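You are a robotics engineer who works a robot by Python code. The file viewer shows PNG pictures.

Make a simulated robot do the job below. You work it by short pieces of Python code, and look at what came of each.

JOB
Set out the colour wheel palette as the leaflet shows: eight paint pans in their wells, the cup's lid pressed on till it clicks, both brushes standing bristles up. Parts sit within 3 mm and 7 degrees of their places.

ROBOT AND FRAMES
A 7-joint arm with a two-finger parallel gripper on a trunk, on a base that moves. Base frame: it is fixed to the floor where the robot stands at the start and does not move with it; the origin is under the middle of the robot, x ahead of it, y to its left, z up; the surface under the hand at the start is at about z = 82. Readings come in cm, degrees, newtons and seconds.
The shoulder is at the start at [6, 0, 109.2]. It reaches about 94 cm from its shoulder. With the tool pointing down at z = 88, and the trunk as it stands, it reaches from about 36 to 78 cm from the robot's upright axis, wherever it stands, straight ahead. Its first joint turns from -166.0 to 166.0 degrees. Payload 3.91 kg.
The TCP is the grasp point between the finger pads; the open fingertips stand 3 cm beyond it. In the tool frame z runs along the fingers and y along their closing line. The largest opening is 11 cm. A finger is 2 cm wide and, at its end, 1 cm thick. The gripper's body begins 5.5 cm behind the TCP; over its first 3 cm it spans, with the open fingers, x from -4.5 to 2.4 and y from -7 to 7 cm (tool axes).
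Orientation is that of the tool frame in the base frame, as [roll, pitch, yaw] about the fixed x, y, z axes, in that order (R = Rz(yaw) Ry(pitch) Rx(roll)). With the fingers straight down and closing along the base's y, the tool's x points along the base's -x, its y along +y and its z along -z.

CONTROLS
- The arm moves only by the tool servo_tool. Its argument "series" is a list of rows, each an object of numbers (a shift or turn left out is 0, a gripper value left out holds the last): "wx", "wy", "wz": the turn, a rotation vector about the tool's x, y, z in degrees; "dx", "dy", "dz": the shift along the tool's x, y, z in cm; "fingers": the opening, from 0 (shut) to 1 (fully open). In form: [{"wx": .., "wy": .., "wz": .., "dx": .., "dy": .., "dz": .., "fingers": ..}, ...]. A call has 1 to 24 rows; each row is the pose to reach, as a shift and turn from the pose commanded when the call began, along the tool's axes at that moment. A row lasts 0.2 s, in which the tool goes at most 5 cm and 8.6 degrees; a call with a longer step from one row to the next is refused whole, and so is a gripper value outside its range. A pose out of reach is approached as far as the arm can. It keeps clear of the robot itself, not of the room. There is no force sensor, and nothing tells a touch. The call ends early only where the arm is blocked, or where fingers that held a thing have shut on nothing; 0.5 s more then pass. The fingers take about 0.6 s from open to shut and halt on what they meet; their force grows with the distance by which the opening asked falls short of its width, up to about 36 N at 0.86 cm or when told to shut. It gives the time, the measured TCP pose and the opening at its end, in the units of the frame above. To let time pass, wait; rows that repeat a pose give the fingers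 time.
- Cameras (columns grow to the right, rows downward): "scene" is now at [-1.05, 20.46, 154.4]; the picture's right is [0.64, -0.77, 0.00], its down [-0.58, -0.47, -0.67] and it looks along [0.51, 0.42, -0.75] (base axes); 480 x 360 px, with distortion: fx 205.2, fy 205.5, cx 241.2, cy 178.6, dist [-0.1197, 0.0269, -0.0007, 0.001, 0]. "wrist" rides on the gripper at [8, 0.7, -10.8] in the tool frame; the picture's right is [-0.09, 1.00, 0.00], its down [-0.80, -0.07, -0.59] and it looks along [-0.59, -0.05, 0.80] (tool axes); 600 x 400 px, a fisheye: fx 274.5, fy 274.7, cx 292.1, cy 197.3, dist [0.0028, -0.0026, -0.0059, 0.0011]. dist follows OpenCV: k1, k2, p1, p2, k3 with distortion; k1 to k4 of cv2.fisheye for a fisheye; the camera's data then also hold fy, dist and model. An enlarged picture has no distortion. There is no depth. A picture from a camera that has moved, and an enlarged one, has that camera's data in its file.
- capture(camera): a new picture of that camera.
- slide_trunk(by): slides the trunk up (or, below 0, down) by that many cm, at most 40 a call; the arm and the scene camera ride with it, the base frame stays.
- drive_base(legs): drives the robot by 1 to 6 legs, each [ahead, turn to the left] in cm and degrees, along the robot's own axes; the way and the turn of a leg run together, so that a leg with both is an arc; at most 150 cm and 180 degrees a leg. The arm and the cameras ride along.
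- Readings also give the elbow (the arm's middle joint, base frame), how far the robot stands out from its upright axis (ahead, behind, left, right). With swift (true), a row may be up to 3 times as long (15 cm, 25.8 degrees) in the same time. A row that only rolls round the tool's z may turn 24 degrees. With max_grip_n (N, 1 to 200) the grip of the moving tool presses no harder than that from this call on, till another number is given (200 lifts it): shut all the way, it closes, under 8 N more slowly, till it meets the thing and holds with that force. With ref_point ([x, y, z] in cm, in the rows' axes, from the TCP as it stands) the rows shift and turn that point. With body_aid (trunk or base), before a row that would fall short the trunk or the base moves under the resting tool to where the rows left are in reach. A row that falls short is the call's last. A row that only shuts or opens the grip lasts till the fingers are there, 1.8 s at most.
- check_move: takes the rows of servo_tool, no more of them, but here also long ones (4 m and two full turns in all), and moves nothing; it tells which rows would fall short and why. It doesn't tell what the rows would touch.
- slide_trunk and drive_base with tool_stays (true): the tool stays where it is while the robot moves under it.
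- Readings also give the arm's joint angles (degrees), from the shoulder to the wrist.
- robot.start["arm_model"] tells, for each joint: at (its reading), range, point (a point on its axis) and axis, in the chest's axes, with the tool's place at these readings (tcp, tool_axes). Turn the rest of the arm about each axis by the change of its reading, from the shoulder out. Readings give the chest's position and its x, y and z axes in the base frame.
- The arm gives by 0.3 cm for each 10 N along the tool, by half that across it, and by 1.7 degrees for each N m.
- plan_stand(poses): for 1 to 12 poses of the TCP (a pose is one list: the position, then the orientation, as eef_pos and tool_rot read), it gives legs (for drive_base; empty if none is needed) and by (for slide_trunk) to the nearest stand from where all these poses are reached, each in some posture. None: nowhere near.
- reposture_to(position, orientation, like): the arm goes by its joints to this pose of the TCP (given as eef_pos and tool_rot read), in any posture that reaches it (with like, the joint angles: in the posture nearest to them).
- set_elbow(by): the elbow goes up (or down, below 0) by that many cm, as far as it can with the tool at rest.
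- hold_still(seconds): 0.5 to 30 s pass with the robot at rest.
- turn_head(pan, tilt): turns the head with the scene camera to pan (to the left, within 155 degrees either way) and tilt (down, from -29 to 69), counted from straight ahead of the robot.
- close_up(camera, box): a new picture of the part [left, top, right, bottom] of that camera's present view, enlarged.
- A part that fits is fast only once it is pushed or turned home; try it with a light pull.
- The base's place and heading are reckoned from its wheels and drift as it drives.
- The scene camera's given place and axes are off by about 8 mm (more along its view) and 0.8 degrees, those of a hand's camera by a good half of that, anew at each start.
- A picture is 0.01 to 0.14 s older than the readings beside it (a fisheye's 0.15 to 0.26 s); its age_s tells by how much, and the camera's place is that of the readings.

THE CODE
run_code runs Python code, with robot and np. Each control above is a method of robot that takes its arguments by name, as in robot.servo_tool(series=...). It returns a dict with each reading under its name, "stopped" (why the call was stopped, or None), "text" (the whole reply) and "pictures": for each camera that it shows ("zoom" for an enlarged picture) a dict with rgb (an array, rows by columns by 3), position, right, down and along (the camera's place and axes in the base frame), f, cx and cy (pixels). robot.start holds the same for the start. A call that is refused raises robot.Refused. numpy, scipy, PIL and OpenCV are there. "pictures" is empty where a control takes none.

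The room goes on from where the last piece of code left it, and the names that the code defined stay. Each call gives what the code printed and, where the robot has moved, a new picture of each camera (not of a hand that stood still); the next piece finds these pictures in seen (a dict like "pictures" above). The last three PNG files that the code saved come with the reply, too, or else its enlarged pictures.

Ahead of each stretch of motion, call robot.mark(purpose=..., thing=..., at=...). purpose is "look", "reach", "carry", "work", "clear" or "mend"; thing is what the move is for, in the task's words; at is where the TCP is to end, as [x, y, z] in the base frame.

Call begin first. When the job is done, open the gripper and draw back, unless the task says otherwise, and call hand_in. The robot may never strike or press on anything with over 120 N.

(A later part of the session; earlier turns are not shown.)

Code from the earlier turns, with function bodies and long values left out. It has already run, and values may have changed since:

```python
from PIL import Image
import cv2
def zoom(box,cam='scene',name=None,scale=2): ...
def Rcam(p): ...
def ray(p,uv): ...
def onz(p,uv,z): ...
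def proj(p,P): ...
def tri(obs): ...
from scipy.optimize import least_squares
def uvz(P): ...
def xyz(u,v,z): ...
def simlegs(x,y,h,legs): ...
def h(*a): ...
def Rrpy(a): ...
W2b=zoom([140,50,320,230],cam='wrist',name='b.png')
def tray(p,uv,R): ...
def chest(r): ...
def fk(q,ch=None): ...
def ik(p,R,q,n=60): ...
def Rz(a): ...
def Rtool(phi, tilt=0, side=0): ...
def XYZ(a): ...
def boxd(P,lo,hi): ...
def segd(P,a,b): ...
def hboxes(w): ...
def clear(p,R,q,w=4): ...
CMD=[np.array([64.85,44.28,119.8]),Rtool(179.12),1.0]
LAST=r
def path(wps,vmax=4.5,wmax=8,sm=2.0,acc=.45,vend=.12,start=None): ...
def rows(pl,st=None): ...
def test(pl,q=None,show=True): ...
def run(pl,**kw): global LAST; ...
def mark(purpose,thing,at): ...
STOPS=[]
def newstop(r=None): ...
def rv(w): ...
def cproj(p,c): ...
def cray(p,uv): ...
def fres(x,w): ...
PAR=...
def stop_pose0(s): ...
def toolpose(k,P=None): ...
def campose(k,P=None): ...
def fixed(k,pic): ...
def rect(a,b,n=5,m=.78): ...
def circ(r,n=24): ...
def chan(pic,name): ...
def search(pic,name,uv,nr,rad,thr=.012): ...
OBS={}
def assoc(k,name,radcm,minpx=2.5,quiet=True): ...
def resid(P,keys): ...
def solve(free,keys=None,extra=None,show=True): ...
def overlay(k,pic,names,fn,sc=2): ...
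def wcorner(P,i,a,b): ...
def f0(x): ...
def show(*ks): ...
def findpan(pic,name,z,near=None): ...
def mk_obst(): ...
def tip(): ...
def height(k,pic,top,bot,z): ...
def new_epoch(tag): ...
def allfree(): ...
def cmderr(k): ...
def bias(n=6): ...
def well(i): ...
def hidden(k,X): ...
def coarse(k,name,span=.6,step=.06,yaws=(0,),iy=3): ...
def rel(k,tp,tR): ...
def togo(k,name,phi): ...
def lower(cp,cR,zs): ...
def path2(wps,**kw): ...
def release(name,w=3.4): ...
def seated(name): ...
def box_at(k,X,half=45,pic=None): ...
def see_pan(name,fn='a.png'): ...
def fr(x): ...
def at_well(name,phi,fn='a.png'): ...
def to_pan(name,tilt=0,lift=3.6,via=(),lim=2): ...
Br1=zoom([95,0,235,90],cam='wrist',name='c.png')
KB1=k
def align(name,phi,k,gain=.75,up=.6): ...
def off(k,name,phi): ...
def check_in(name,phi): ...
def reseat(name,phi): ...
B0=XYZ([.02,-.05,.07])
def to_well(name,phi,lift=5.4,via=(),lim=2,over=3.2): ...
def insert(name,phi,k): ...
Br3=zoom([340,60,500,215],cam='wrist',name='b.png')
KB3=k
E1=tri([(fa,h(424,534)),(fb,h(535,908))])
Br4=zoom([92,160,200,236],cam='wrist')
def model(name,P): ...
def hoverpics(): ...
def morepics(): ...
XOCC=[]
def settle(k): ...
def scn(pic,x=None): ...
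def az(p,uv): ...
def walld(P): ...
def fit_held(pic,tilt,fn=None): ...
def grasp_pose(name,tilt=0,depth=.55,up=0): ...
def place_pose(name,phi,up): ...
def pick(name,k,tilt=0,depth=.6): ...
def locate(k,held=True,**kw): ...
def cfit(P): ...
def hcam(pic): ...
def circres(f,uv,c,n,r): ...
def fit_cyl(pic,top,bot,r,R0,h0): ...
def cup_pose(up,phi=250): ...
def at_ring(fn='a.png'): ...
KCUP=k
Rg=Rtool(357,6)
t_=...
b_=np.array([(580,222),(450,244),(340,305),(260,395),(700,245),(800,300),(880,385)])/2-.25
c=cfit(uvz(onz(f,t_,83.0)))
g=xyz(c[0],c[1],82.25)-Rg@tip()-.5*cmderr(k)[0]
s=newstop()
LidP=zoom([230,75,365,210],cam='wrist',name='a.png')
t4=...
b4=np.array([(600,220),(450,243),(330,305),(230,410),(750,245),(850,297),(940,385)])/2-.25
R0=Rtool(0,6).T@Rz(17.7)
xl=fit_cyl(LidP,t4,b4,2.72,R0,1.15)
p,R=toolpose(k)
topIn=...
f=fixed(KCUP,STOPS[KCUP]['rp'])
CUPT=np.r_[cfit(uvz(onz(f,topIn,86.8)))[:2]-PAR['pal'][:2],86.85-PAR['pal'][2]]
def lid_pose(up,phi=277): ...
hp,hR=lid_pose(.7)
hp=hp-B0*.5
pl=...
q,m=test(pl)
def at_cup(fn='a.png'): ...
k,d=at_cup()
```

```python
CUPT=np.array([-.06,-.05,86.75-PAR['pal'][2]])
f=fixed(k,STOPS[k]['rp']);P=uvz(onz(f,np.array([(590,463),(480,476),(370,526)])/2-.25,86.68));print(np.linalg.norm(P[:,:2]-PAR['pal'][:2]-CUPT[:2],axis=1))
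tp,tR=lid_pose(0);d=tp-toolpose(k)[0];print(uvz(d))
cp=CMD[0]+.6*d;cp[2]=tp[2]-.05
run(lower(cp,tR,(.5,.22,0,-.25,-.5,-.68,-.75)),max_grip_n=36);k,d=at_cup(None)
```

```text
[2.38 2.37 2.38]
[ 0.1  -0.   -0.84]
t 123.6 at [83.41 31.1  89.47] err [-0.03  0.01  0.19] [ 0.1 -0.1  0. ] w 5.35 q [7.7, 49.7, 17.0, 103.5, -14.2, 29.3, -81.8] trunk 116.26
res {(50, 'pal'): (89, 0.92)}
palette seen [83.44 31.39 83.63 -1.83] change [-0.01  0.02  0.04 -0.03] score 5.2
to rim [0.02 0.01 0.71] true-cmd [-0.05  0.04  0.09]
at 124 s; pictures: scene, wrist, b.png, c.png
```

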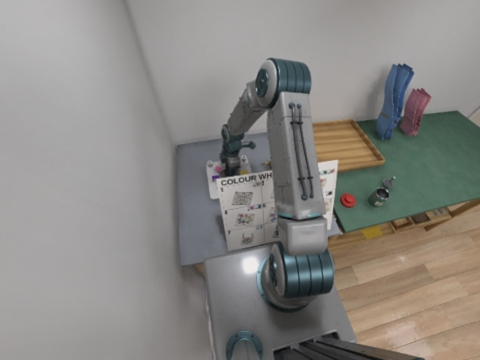

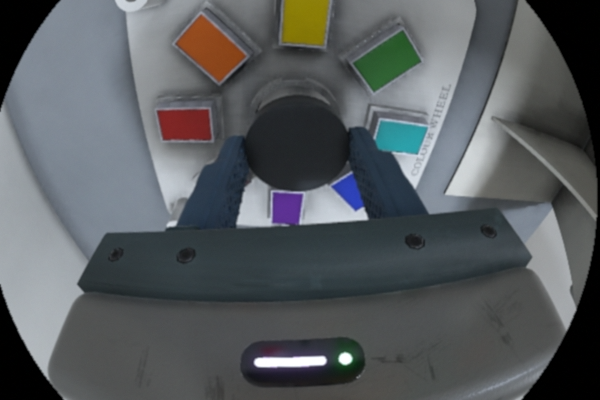

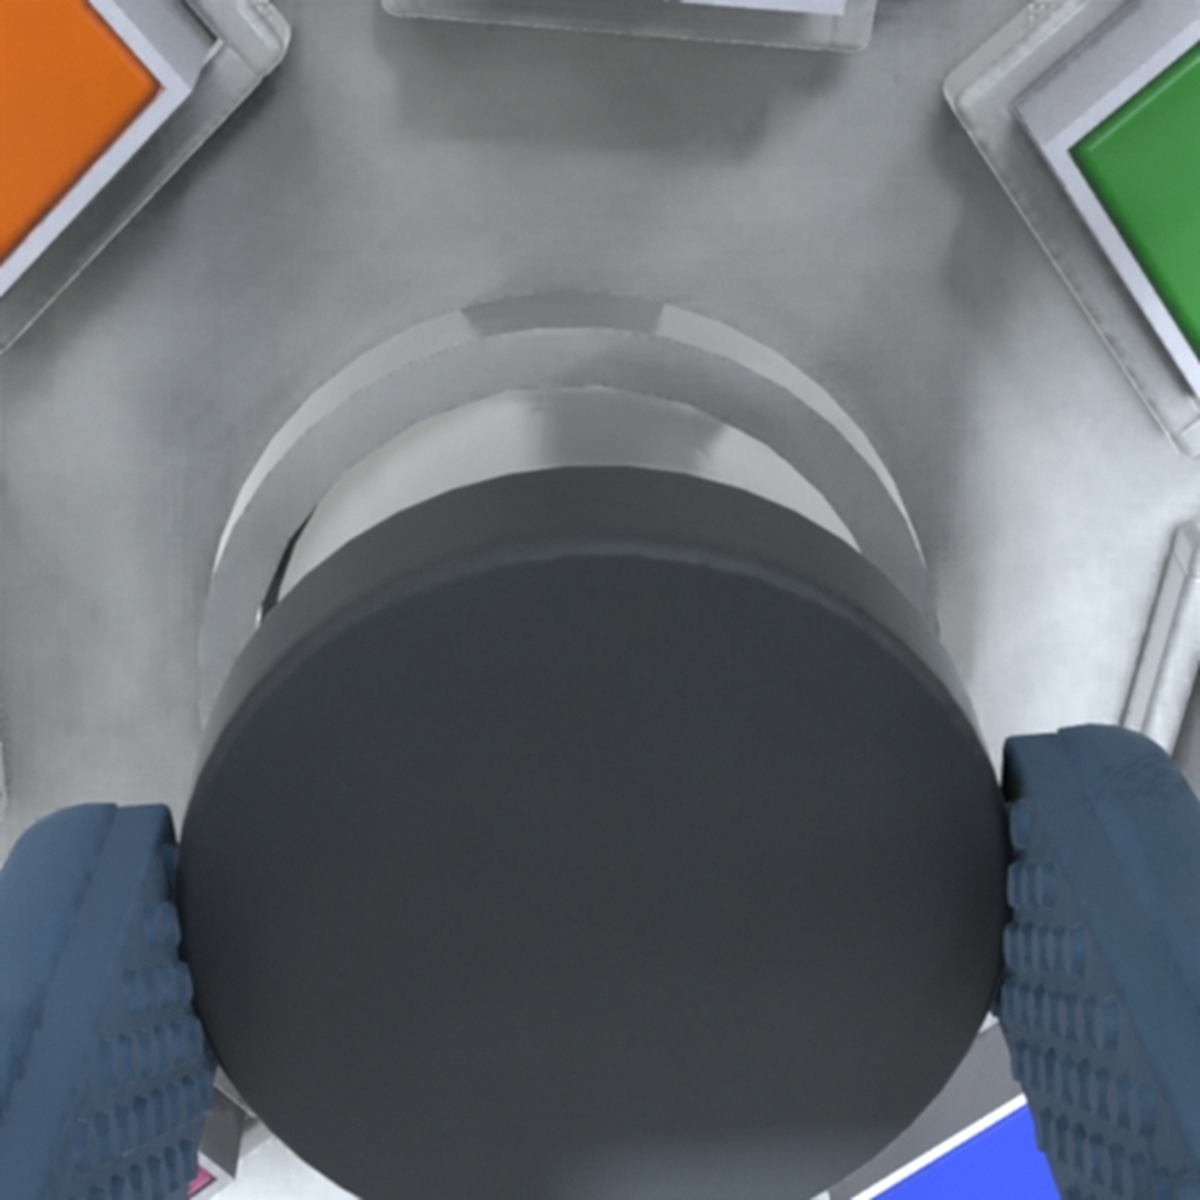

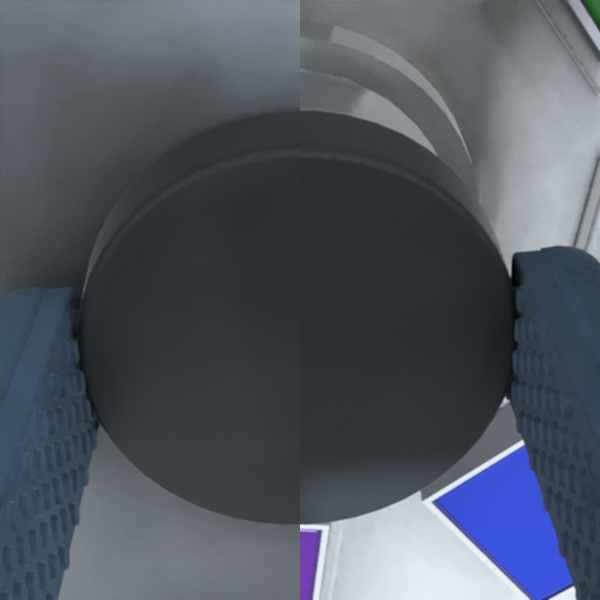

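```python
mark('work',"cup's lid",cp-[0,0,1.0])
run(lower(cp,tR,(-1.05,-1.35,-1.62,-1.8,-1.85)));k,d=at_cup(None)
```

```text
t 124.7 at [83.46 31.07 89.25] err [ 0.01 -0.03  1.07] [ 0.09 -0.1  -0.1 ] w 5.35 q [7.6, 50.2, 17.0, 103.0, -14.3, 29.5, -81.8] trunk 116.4
res {(51, 'pal'): (80, 0.79)}
palette seen [83.46 31.37 83.61 -1.76] change [-0.   -0.    0.02  0.02] score 4.9
to rim [-0.01 -0.03  0.83] true-cmd [-0.02  0.08  1.07]
at 125 s; pictures: scene, wrist, b.png, c.png
```

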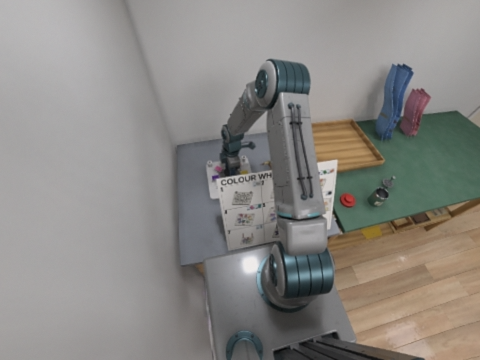

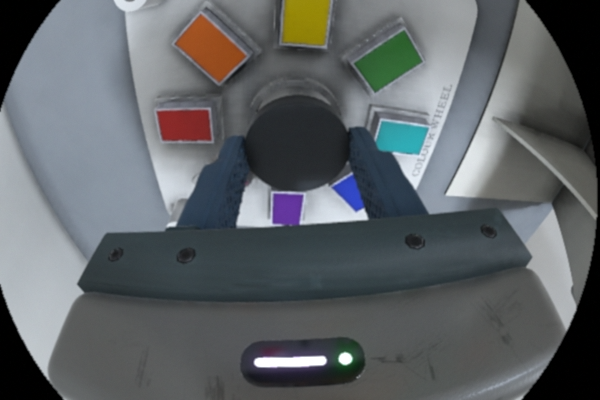

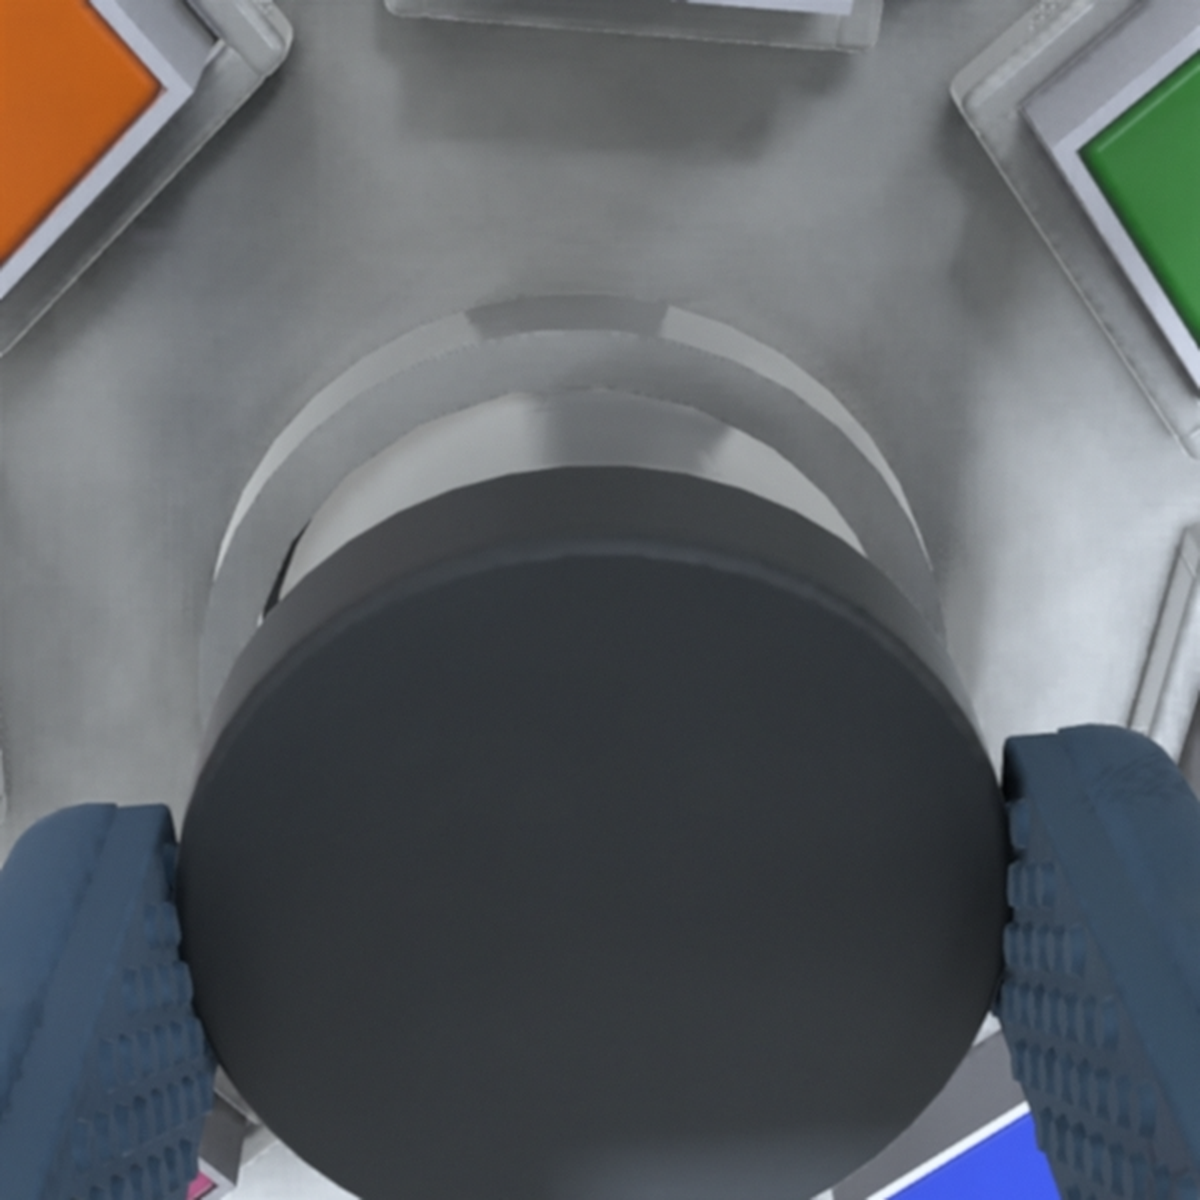

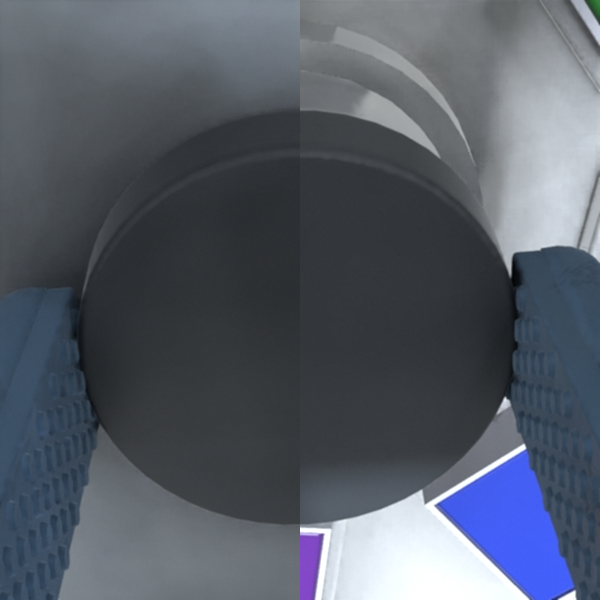

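```python
Ppress=STOPS[k]['rp']
mark('work',"cup's lid",cp+[0,0,-.1])
run(lower(cp,tR,(-1.3,-.75,-.35,-.15,-.1)));k,d=at_cup(None)
```

```text
t 125.9 at [83.53 31.2  89.91] err [ 0.08  0.11 -0.02] [-0.  -0.1 -0. ] w 5.35 q [7.9, 49.1, 17.3, 103.7, -14.2, 29.8, -81.8] trunk 116.37
res {(52, 'pal'): (88, 0.53)}
palette seen [83.42 31.53 83.61 -1.87] change [-0.05  0.15  0.02 -0.09] score 5.6
to rim [-0.07  0.11  0.19] true-cmd [ 0.04 -0.05 -0.03]
at 126 s; pictures: scene, wrist, b.png, c.png
```

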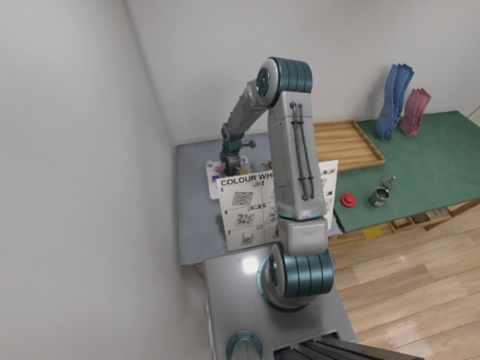

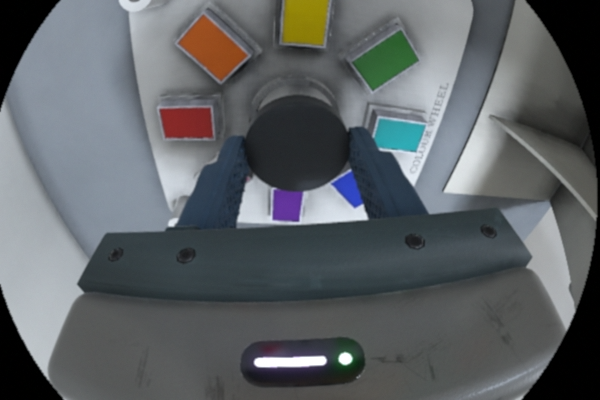

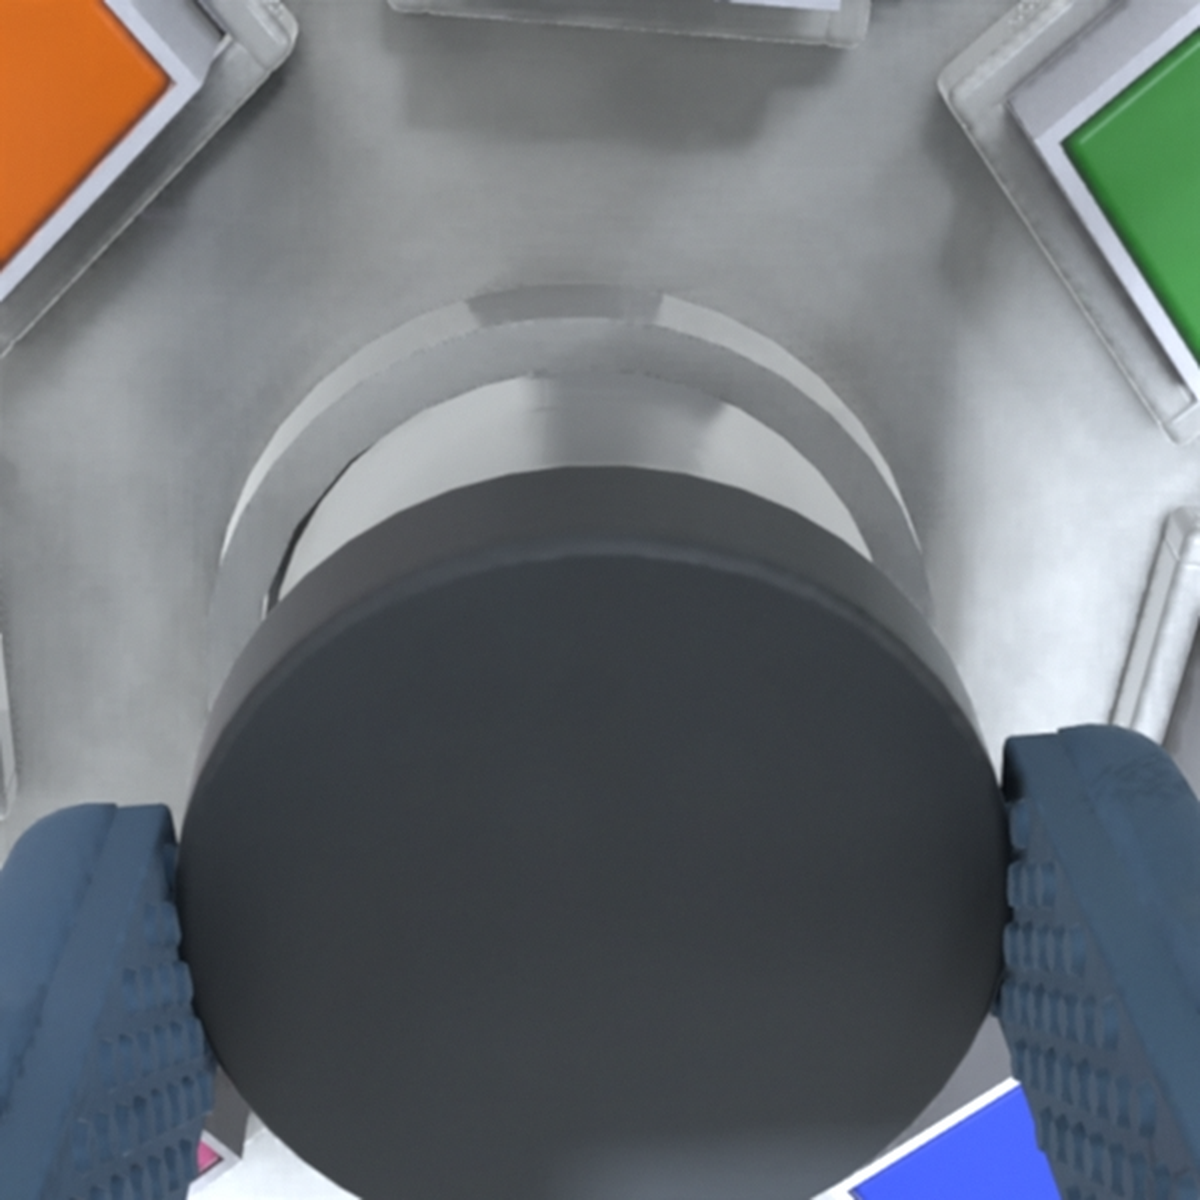

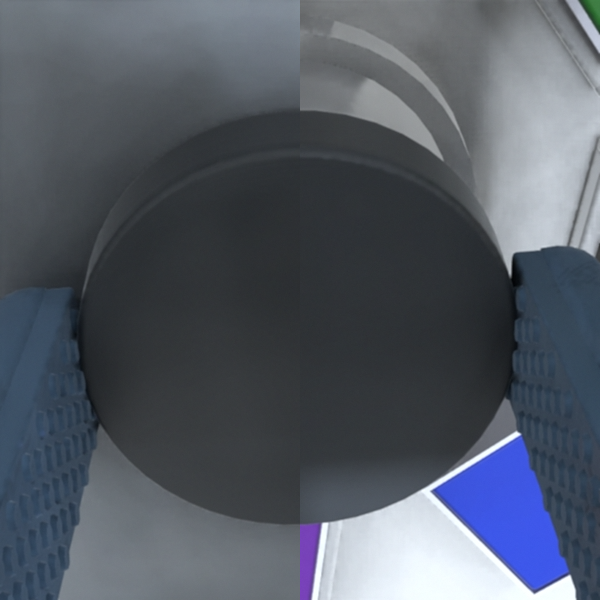

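```python
z1=zoom([250,70,300,120],cam='wrist');z2=zoom([295,70,345,120],cam='wrist')
n=Rtool(0,6).T@[0,0,1.];R0=Rtool(0,6).T@Rz(17.7)
def cupring(depth): return circ(2.4,90)[0]@R0.T+xl[:3]+n*depth
ims=[]
for z_ in (z1,z2):
    im=np.clip((z_['rgb'].astype(float)-40)*1.6,0,255).astype(np.uint8).copy();a=im.copy()
    for q in proj(hcam(z_),cupring(.83-3.57)): cv2.circle(a,tuple(int(round(x)) for x in q),1,(255,0,0),-1)
    ims.append(np.vstack([im,a]))
Image.fromarray(np.hstack(ims)).save('a.png')
Spull=zoom([212,155,252,185],name='b.png')
```

```text
at 126 s; pictures: a.png, b.png
```

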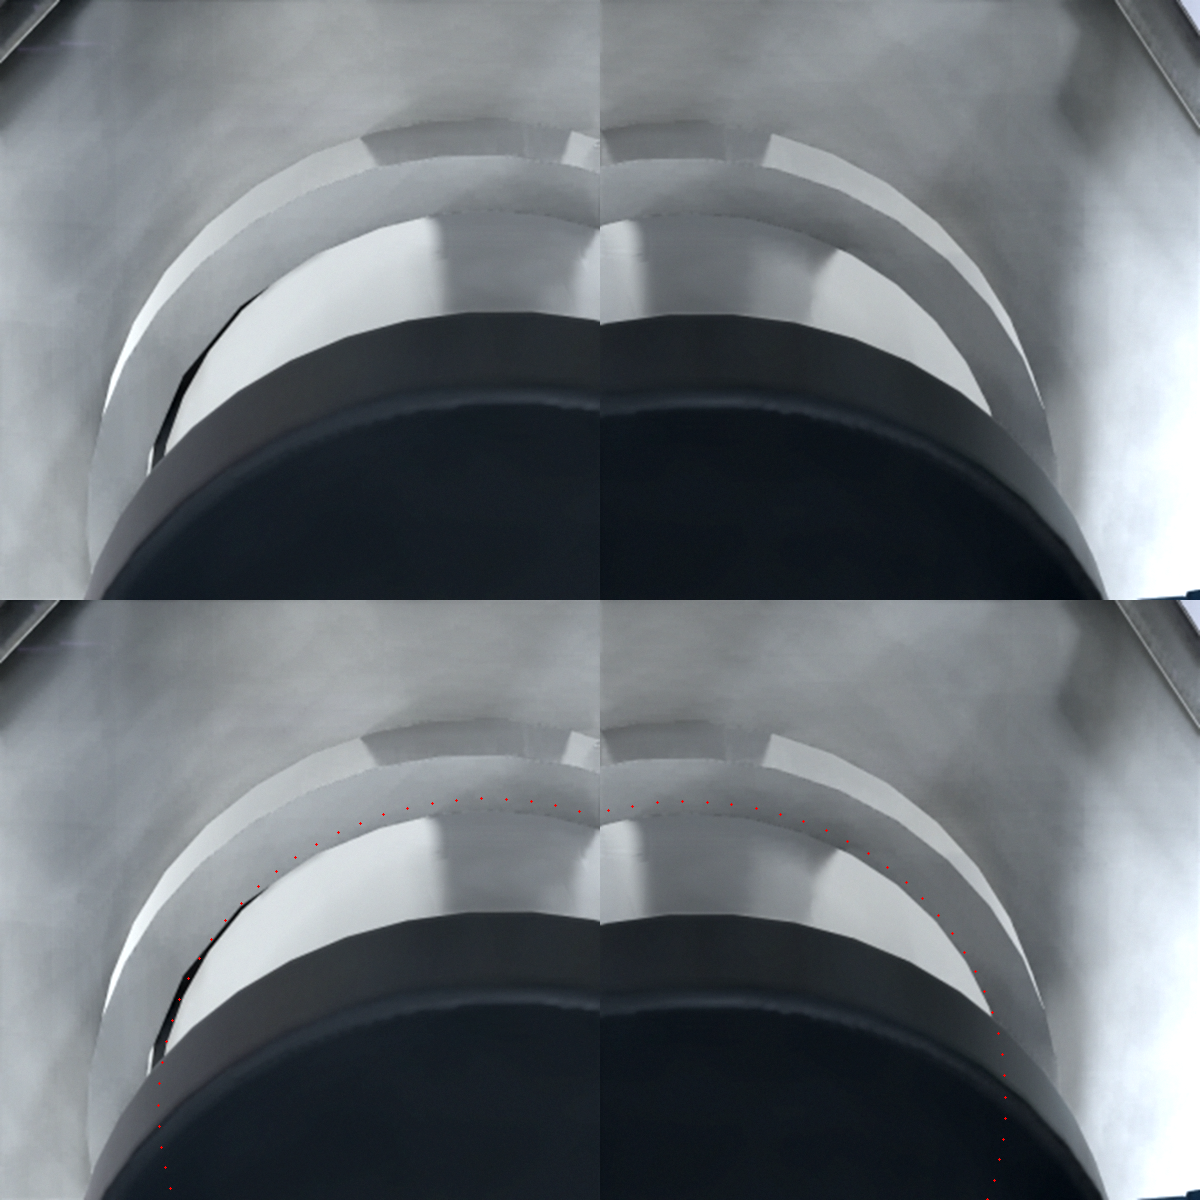

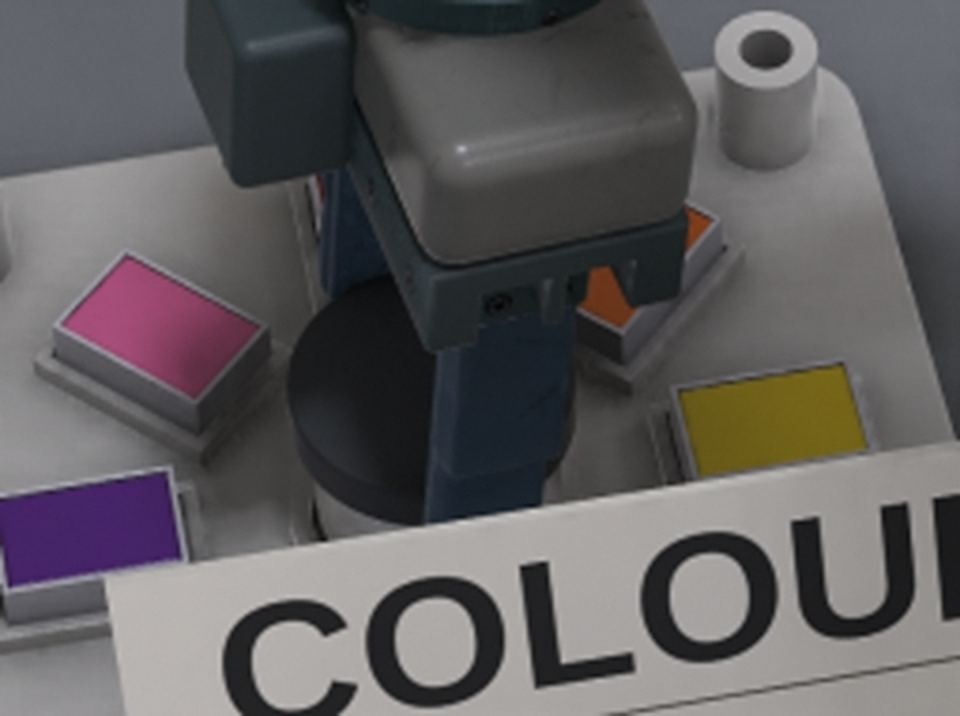

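```python
f=fixed(k,z1);g_=z1['rgb'].astype(float).mean(2);E=[]
for y in range(300,445,12):
    row=g_[y,150:300];j=row.argmin();hi=row[j+8:j+22].max() if j<128 else row[-1];t=(row[j]+hi)/2
    i=j+np.argmax(row[j:]>t);E.append((150+i-1+(t-row[i-1])/(row[i]-row[i-1]),y))
E=np.array(E);print(E.T)
p,R=toolpose(k);lc=uvz(p+R@xl[:3]);print('lid bottom',lc,'ring',PAR['pal'])
for zb_ in (83.2,83.5,83.8,84.0):
    zs=np.linspace(zb_,86,60);Ps_=np.array([uvz(onz(f,E,z))[:,:2] for z in zs])
    s_=least_squares(lambda c:np.linalg.norm(Ps_-c,axis=2).min(0)-2.39,PAR['pal'][:2]);print(zb_,'centre rel. ring',s_.x-PAR['pal'][:2],'rel. lid',s_.x-lc[:2],'rms %.3f'%s_.fun.std())
```

```text
[[252.87 239.66 229.98 220.35 210.46 203.07 196.5  189.67 183.06 178.49 174.31 170.2  165.74]
 [300.   312.   324.   336.   348.   360.   372.   384.   396.   408.   420.   432.   444.  ]]
lid bottom [83.47 31.23 86.57] ring [83.45 31.39 83.6  -1.79]
83.2 centre rel. ring [0.08 0.18] rel. lid [0.07 0.33] rms 0.004
83.5 centre rel. ring [0.06 0.05] rel. lid [0.05 0.21] rms 0.003
83.8 centre rel. ring [ 0.03 -0.08] rel. lid [0.02 0.08] rms 0.003
84.0 centre rel. ring [ 0.02 -0.16] rel. lid [ 0.   -0.01] rms 0.003
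at 126 s; pictures: none, as the robot has not moved
```

```python
cp=cp+XYZ([-.02,.06,0]);mark('carry','cup with its lid',cp-[0,0,.8])
run(lower(cp,tR,(-.3,-.58,-.78,-.84)));k,d=at_cup(None)
z3=zoom([250,70,300,120],cam='wrist');Image.fromarray(np.hstack([z1['rgb'],z3['rgb']])).save('a.png')
```

```text
t 126.8 at [83.42 31.21 89.27] err [-0.01  0.05  0.08] [ 0.2 -0.  -0. ] w 5.35 q [7.6, 49.7, 17.0, 103.8, -14.5, 28.9, -81.5] trunk 116.38
res {(53, 'pal'): (61, 1.37)}
palette seen [83.29 31.37 83.62 -2.05] change [-0.16 -0.02  0.01 -0.27] score 4.9
to rim [-0.06 -0.12  0.8 ] true-cmd [0.04 0.12 0.11]
at 127 s; pictures: scene, wrist, b.png, c.png, a.png
```

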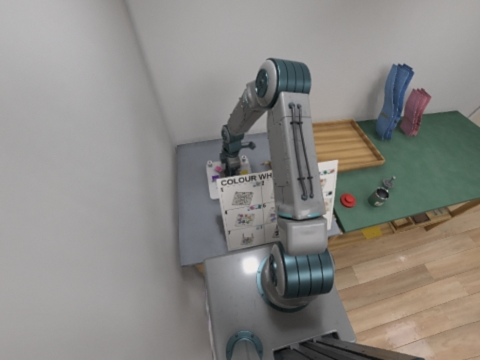

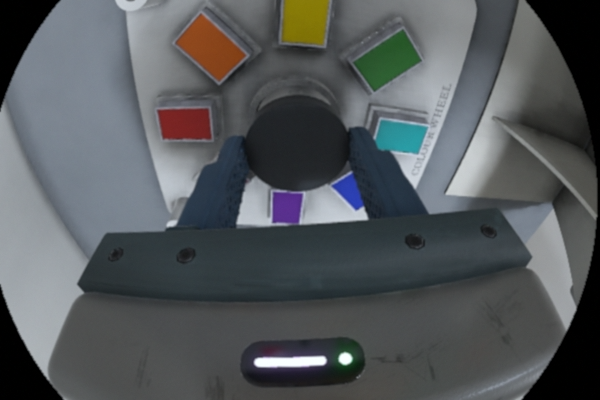

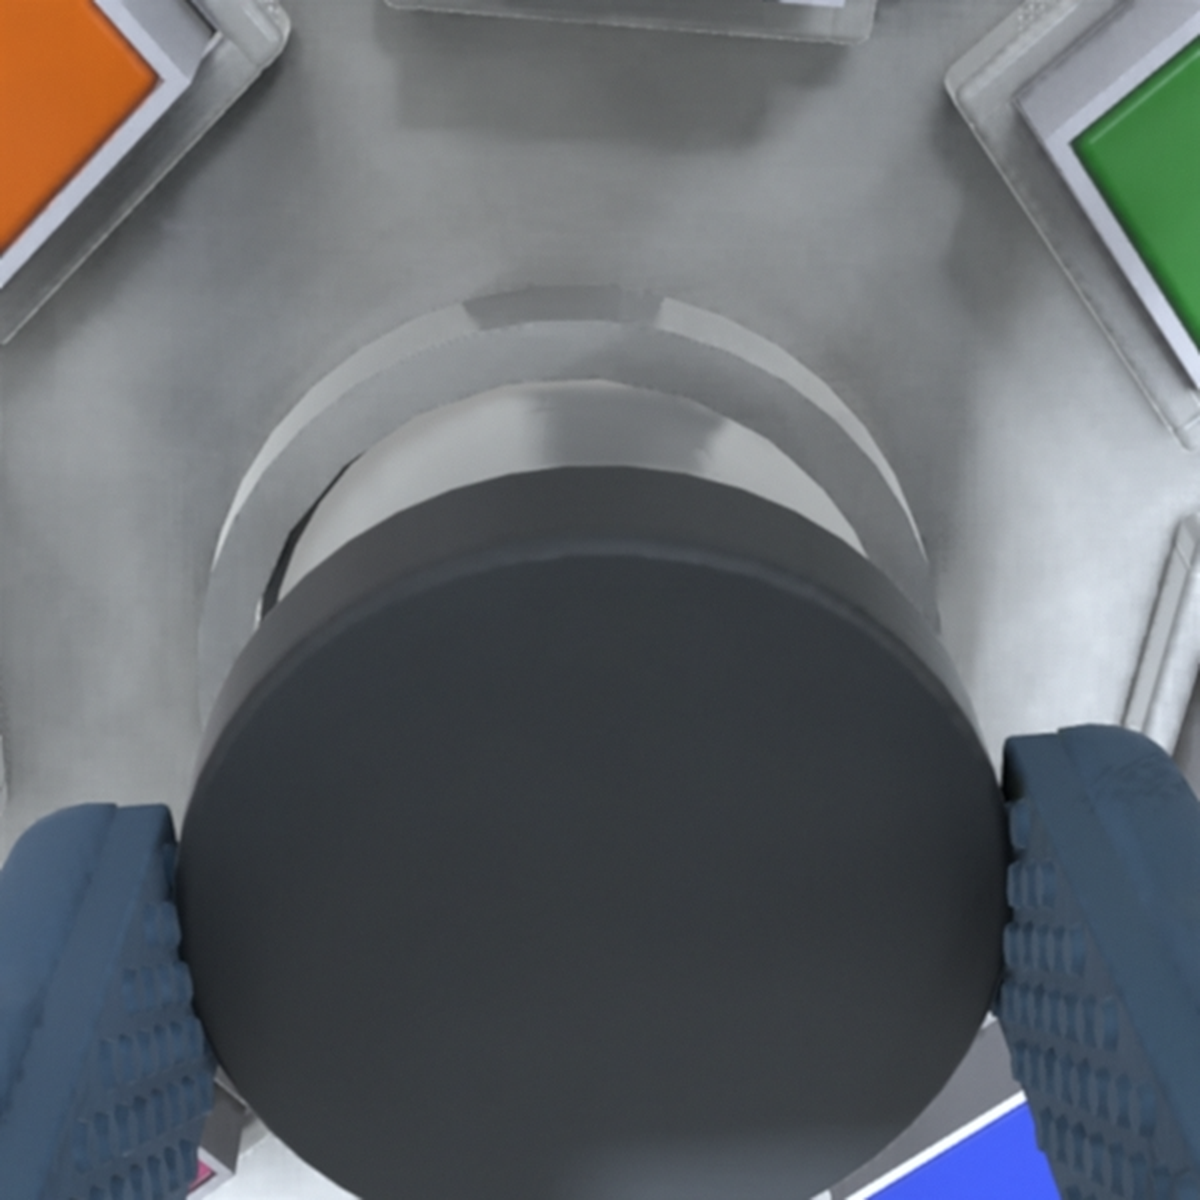

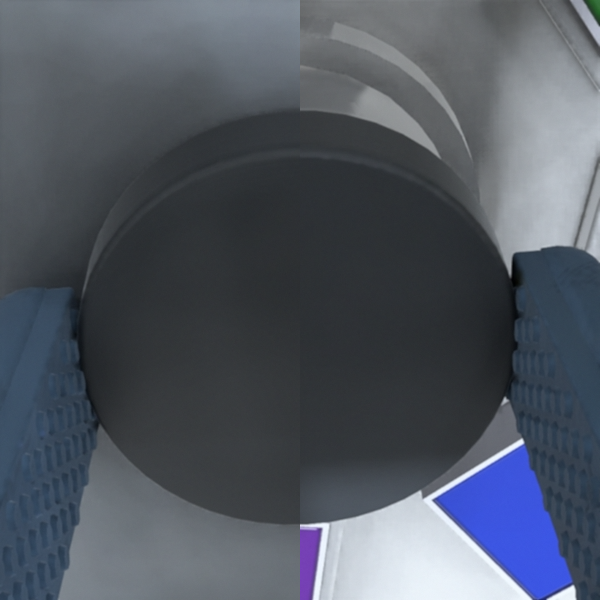

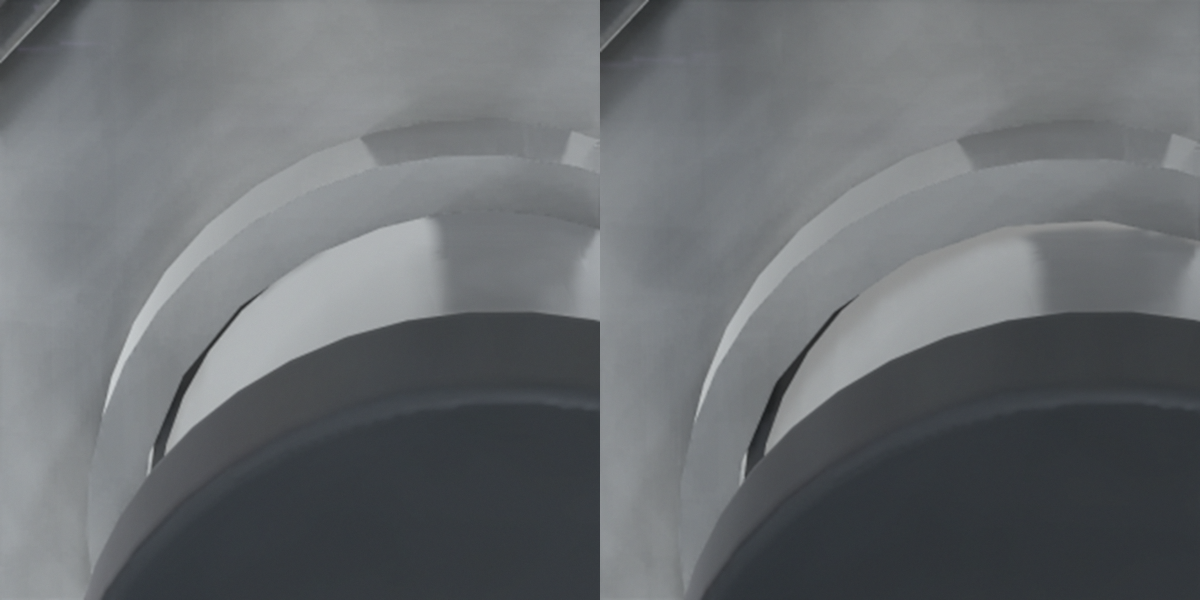

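```python
def sliver(pic):
    g_=pic['rgb'].astype(float).mean(2);E=[]
    for y in range(312,445,12):
        row=g_[y,150:300];j=row.argmin();hi=row[j+8:j+22].max();t=(row[j]+hi)/2
        i=j+np.argmax(row[j:]>t);E.append(150+i-1+(t-row[i-1])/(row[i]-row[i-1]))
    return np.array(E)
print('outline shift lifted vs seated, px',sliver(z1)-sliver(z3))
a=proj(hcam(z1),cupring(.83-3.57));b=proj(hcam(z1),cupring(.19-3.57))
for q in (a,b): m=(q[:,0]<400)&(q[:,1]<460);o=np.argsort(q[m,1]);print(np.interp([312,360,408],q[m,1][o],q[m,0][o]))
assert np.abs(sliver(z1)-sliver(z3)).max()<4
OBS.pop((k,'pal'));settle(k)
release("cup's lid",6.5)
fa=fixed(0,W2b);fb=fixed(KB1,Br1);fc=fixed(KB3,Br3)
e=XYZ([np.cos(np.radians(96.3)),np.sin(np.radians(96.3)),0])
for n,o in {'rail2 top near-right':[(fa,h(637,430)),(fc,h(800,598))],'rail2 top near-left':[(fa,h(661,426)),(fc,h(871,585))],'rail1 top near-left':[(fb,h(238,603)),(fc,h(364,668))],'rail1 lug':[(fb,h(254,587)),(fc,h(378,734))],'base corner':[(fa,h(670,413)),(fc,h(817,553))]}.items():
    X,r_=tri(o);print(n,uvz(X),r_,'s=%.2f'%((X-E1[0])@e))
Image.fromarray(Br4['rgb']).resize((1200,1200),Image.LANCZOS).save('a.png')
```

```text
outline shift lifted vs seated, px [0.38 0.32 0.36 0.2  0.29 0.42 0.7  0.64 0.57 0.5  0.81 0.51]
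[232.75 198.07 175.72]
[211.27 186.21 171.42]
t 127.4 at [83.26 31.19 89.24] err [-0.16  0.04  0.05] [ 0.2 -0.  -0. ] w 6.54 q [7.5, 49.7, 16.9, 104.0, -14.5, 28.6, -81.4] trunk 116.37
rail2 top near-right [80.56  9.76 83.48] [0.03 0.03] s=7.46
rail2 top near-left [80.49 10.51 83.46] [0.06 0.06] s=8.22
rail1 top near-left [81.03  4.98 83.5 ] [0.04 0.04] s=2.67
rail1 lug [81.62  5.07 84.02] [0.05 0.05] s=2.69
base corner [80.45 10.59 82.38] [0.02 0.02] s=8.30
at 127 s; pictures: scene, wrist, a.png
```

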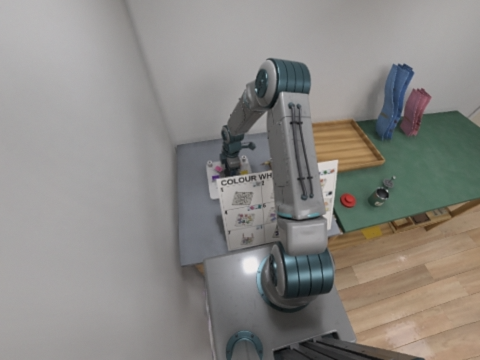

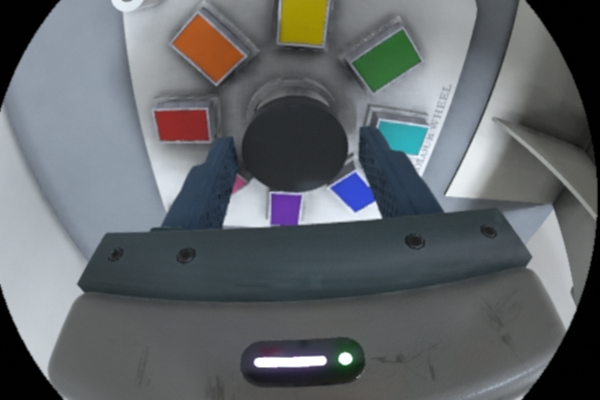

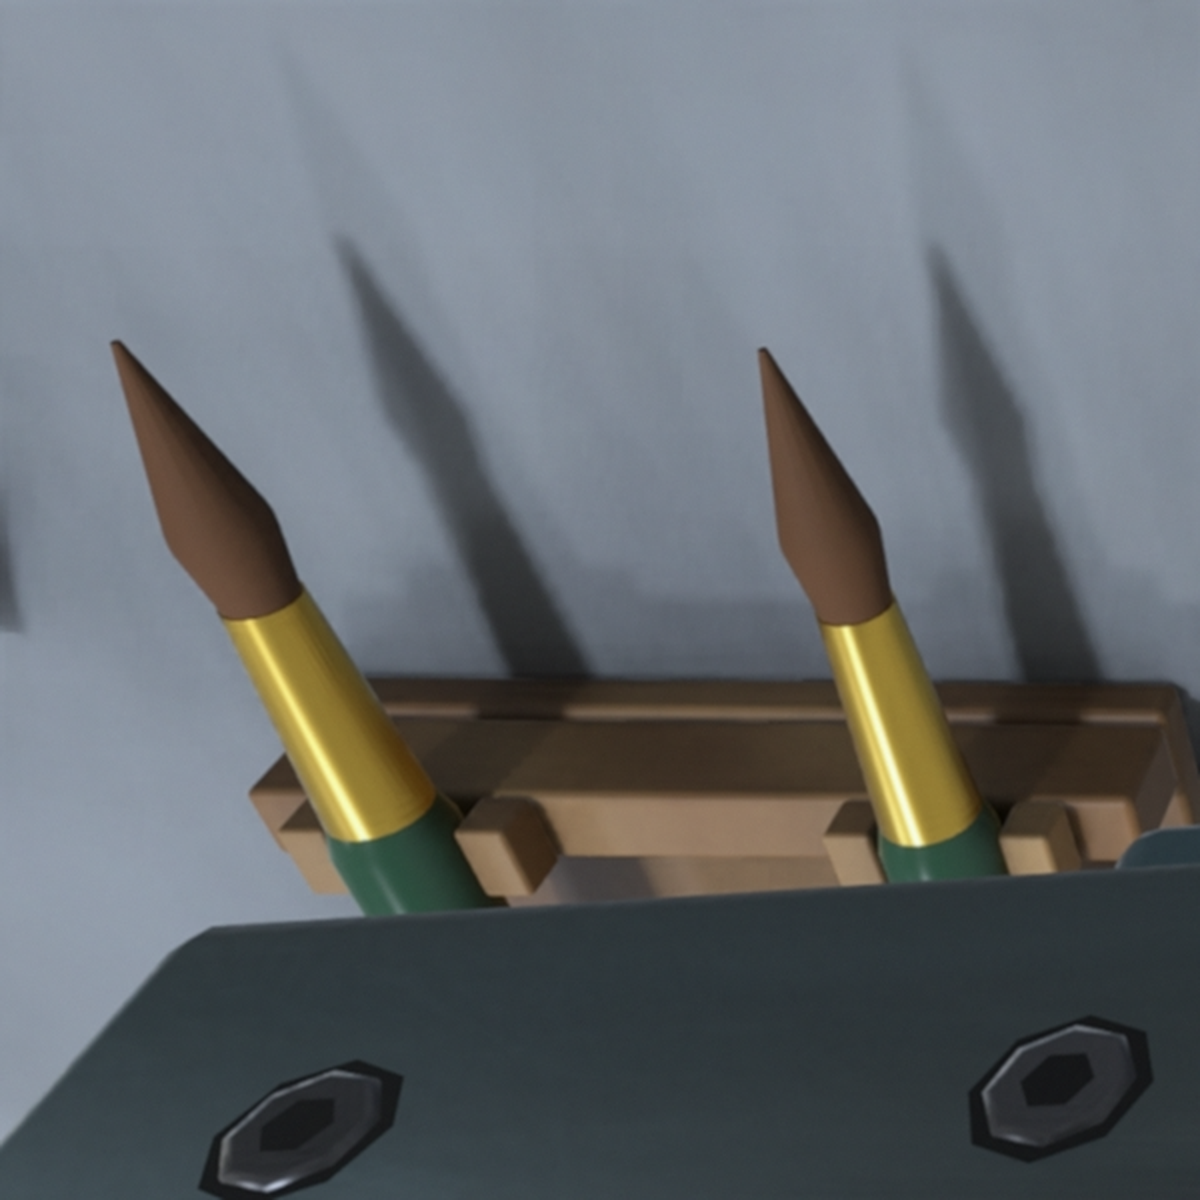

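```python
BR={'far':np.array([87.67,2.99,84.03,96.2]),'near':np.array([82.9,2.51,84.03,96.2])}
SG=5.4;BEY=.85
def brush_grasp(n):
    u,v,z,a=BR[n];e=XYZ([np.cos(np.radians(a)),np.sin(np.radians(a)),0]);R=Rtool(a+180,-45)
    return xyz(u,v,z)+SG*e-R@[0,0,3-BEY],R
def sock(side):
    u,v,z,yaw=PAR['pal'];a,b,hh=PAR['sk'][:3];return xyz(u,v,z)+Rz(17.7+yaw)@[a,side*b,hh]
g,Rg=brush_grasp('far')
pl=path2([(CMD[0]+[0,0,2.8],),(xyz(85,20,91.5),Rtool(276.5,-22),4),(g+XYZ([-.1,1,3.8]),Rg,2.5),(g+[0,0,2.5],)],sm=2)
q,m=test(pl);q,_=test([[g,Rg,2.5/11]],q);print([round(float((x[0]+x[1]@tip())[2]),1) for x in pl])
for sd in (1,-1):
  for phi in (250,270):
    R_=Rtool(phi,45);p_=sock(sd)+[0,0,-2.6+SG]-R_@[0,0,3-BEY];test(path([(g+[0,0,6],),(p_+[0,0,4],R_),(p_,)],start=[g,Rg,.1]),q)
assert min(m.values())>3
mark('reach','far brush',g);run(pl)
s=newstop();k=len(STOPS)-1;s['pics']=[zoom([225,85,375,228],cam='wrist',name='a.png')]
zoom([235,140,305,192],name='b.png');
```

```text
11 rows; clear {'fing': 10.8, 'body': 12.6, 'cam': 15.8, 'wall': 18.2, 'wrist': 13.7, 'fore': 9.8, 'upper': 13.1, 'wallarm': 17.8} ikerr 0.00 q [-20.56  63.22 -28.15  97.13 -43.57  29.9  -50.52]
1 rows; clear {'fing': 16.0, 'body': 12.0, 'cam': 18.1, 'wall': 18.2, 'wrist': 15.8, 'fore': 9.1, 'upper': 11.4, 'wallarm': 17.6} ikerr 0.00 q [-20.56  66.63 -28.14  95.52 -43.47  28.77 -48.81]
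[87.6, 88.9, 88.8, 88.7, 88.7, 88.2, 87.7, 87.3, 86.3, 86.0, 85.9]
17 rows; clear {'fing': 16.2, 'body': 12.5, 'cam': 16.1, 'wall': 14.7, 'wrist': 16.0, 'fore': 9.5, 'upper': 10.9, 'wallarm': 17.8} ikerr 0.00 q [ 31.65  69.57  46.31  95.38   6.84  17.72 -90.96]
16 rows; clear {'fing': 16.2, 'body': 12.5, 'cam': 18.6, 'wall': 13.3, 'wrist': 16.0, 'fore': 9.5, 'upper': 9.4, 'wallarm': 13.9} ikerr 0.00 q [  26.32   71.54   42.27   81.82    7.33   40.55 -104.16]
17 rows; clear {'fing': 16.2, 'body': 12.5, 'cam': 16.1, 'wall': 14.6, 'wrist': 16.0, 'fore': 7.3, 'upper': 12.2, 'wallarm': 17.8} ikerr 0.00 q [  45.96   69.59   43.51   90.05    8.15   33.39 -103.32]
16 rows; clear {'fing': 16.2, 'body': 12.5, 'cam': 18.6, 'wall': 13.2, 'wrist': 16.0, 'fore': 9.0, 'upper': 9.8, 'wallarm': 13.9} ikerr 0.00 q [  38.65   72.17   38.78   75.47    6.31   55.03 -114.07]
t 129.9 at [86.82  9.91 88.05] err [-0.1   0.04 -0.  ] [-0.13  0.1  -0.07] w 2.46 q [-21.1, 63.4, -28.9, 97.4, -42.5, 29.5, -51.3] trunk 116.36
at 130 s; pictures: scene, wrist, a.png, b.png
```

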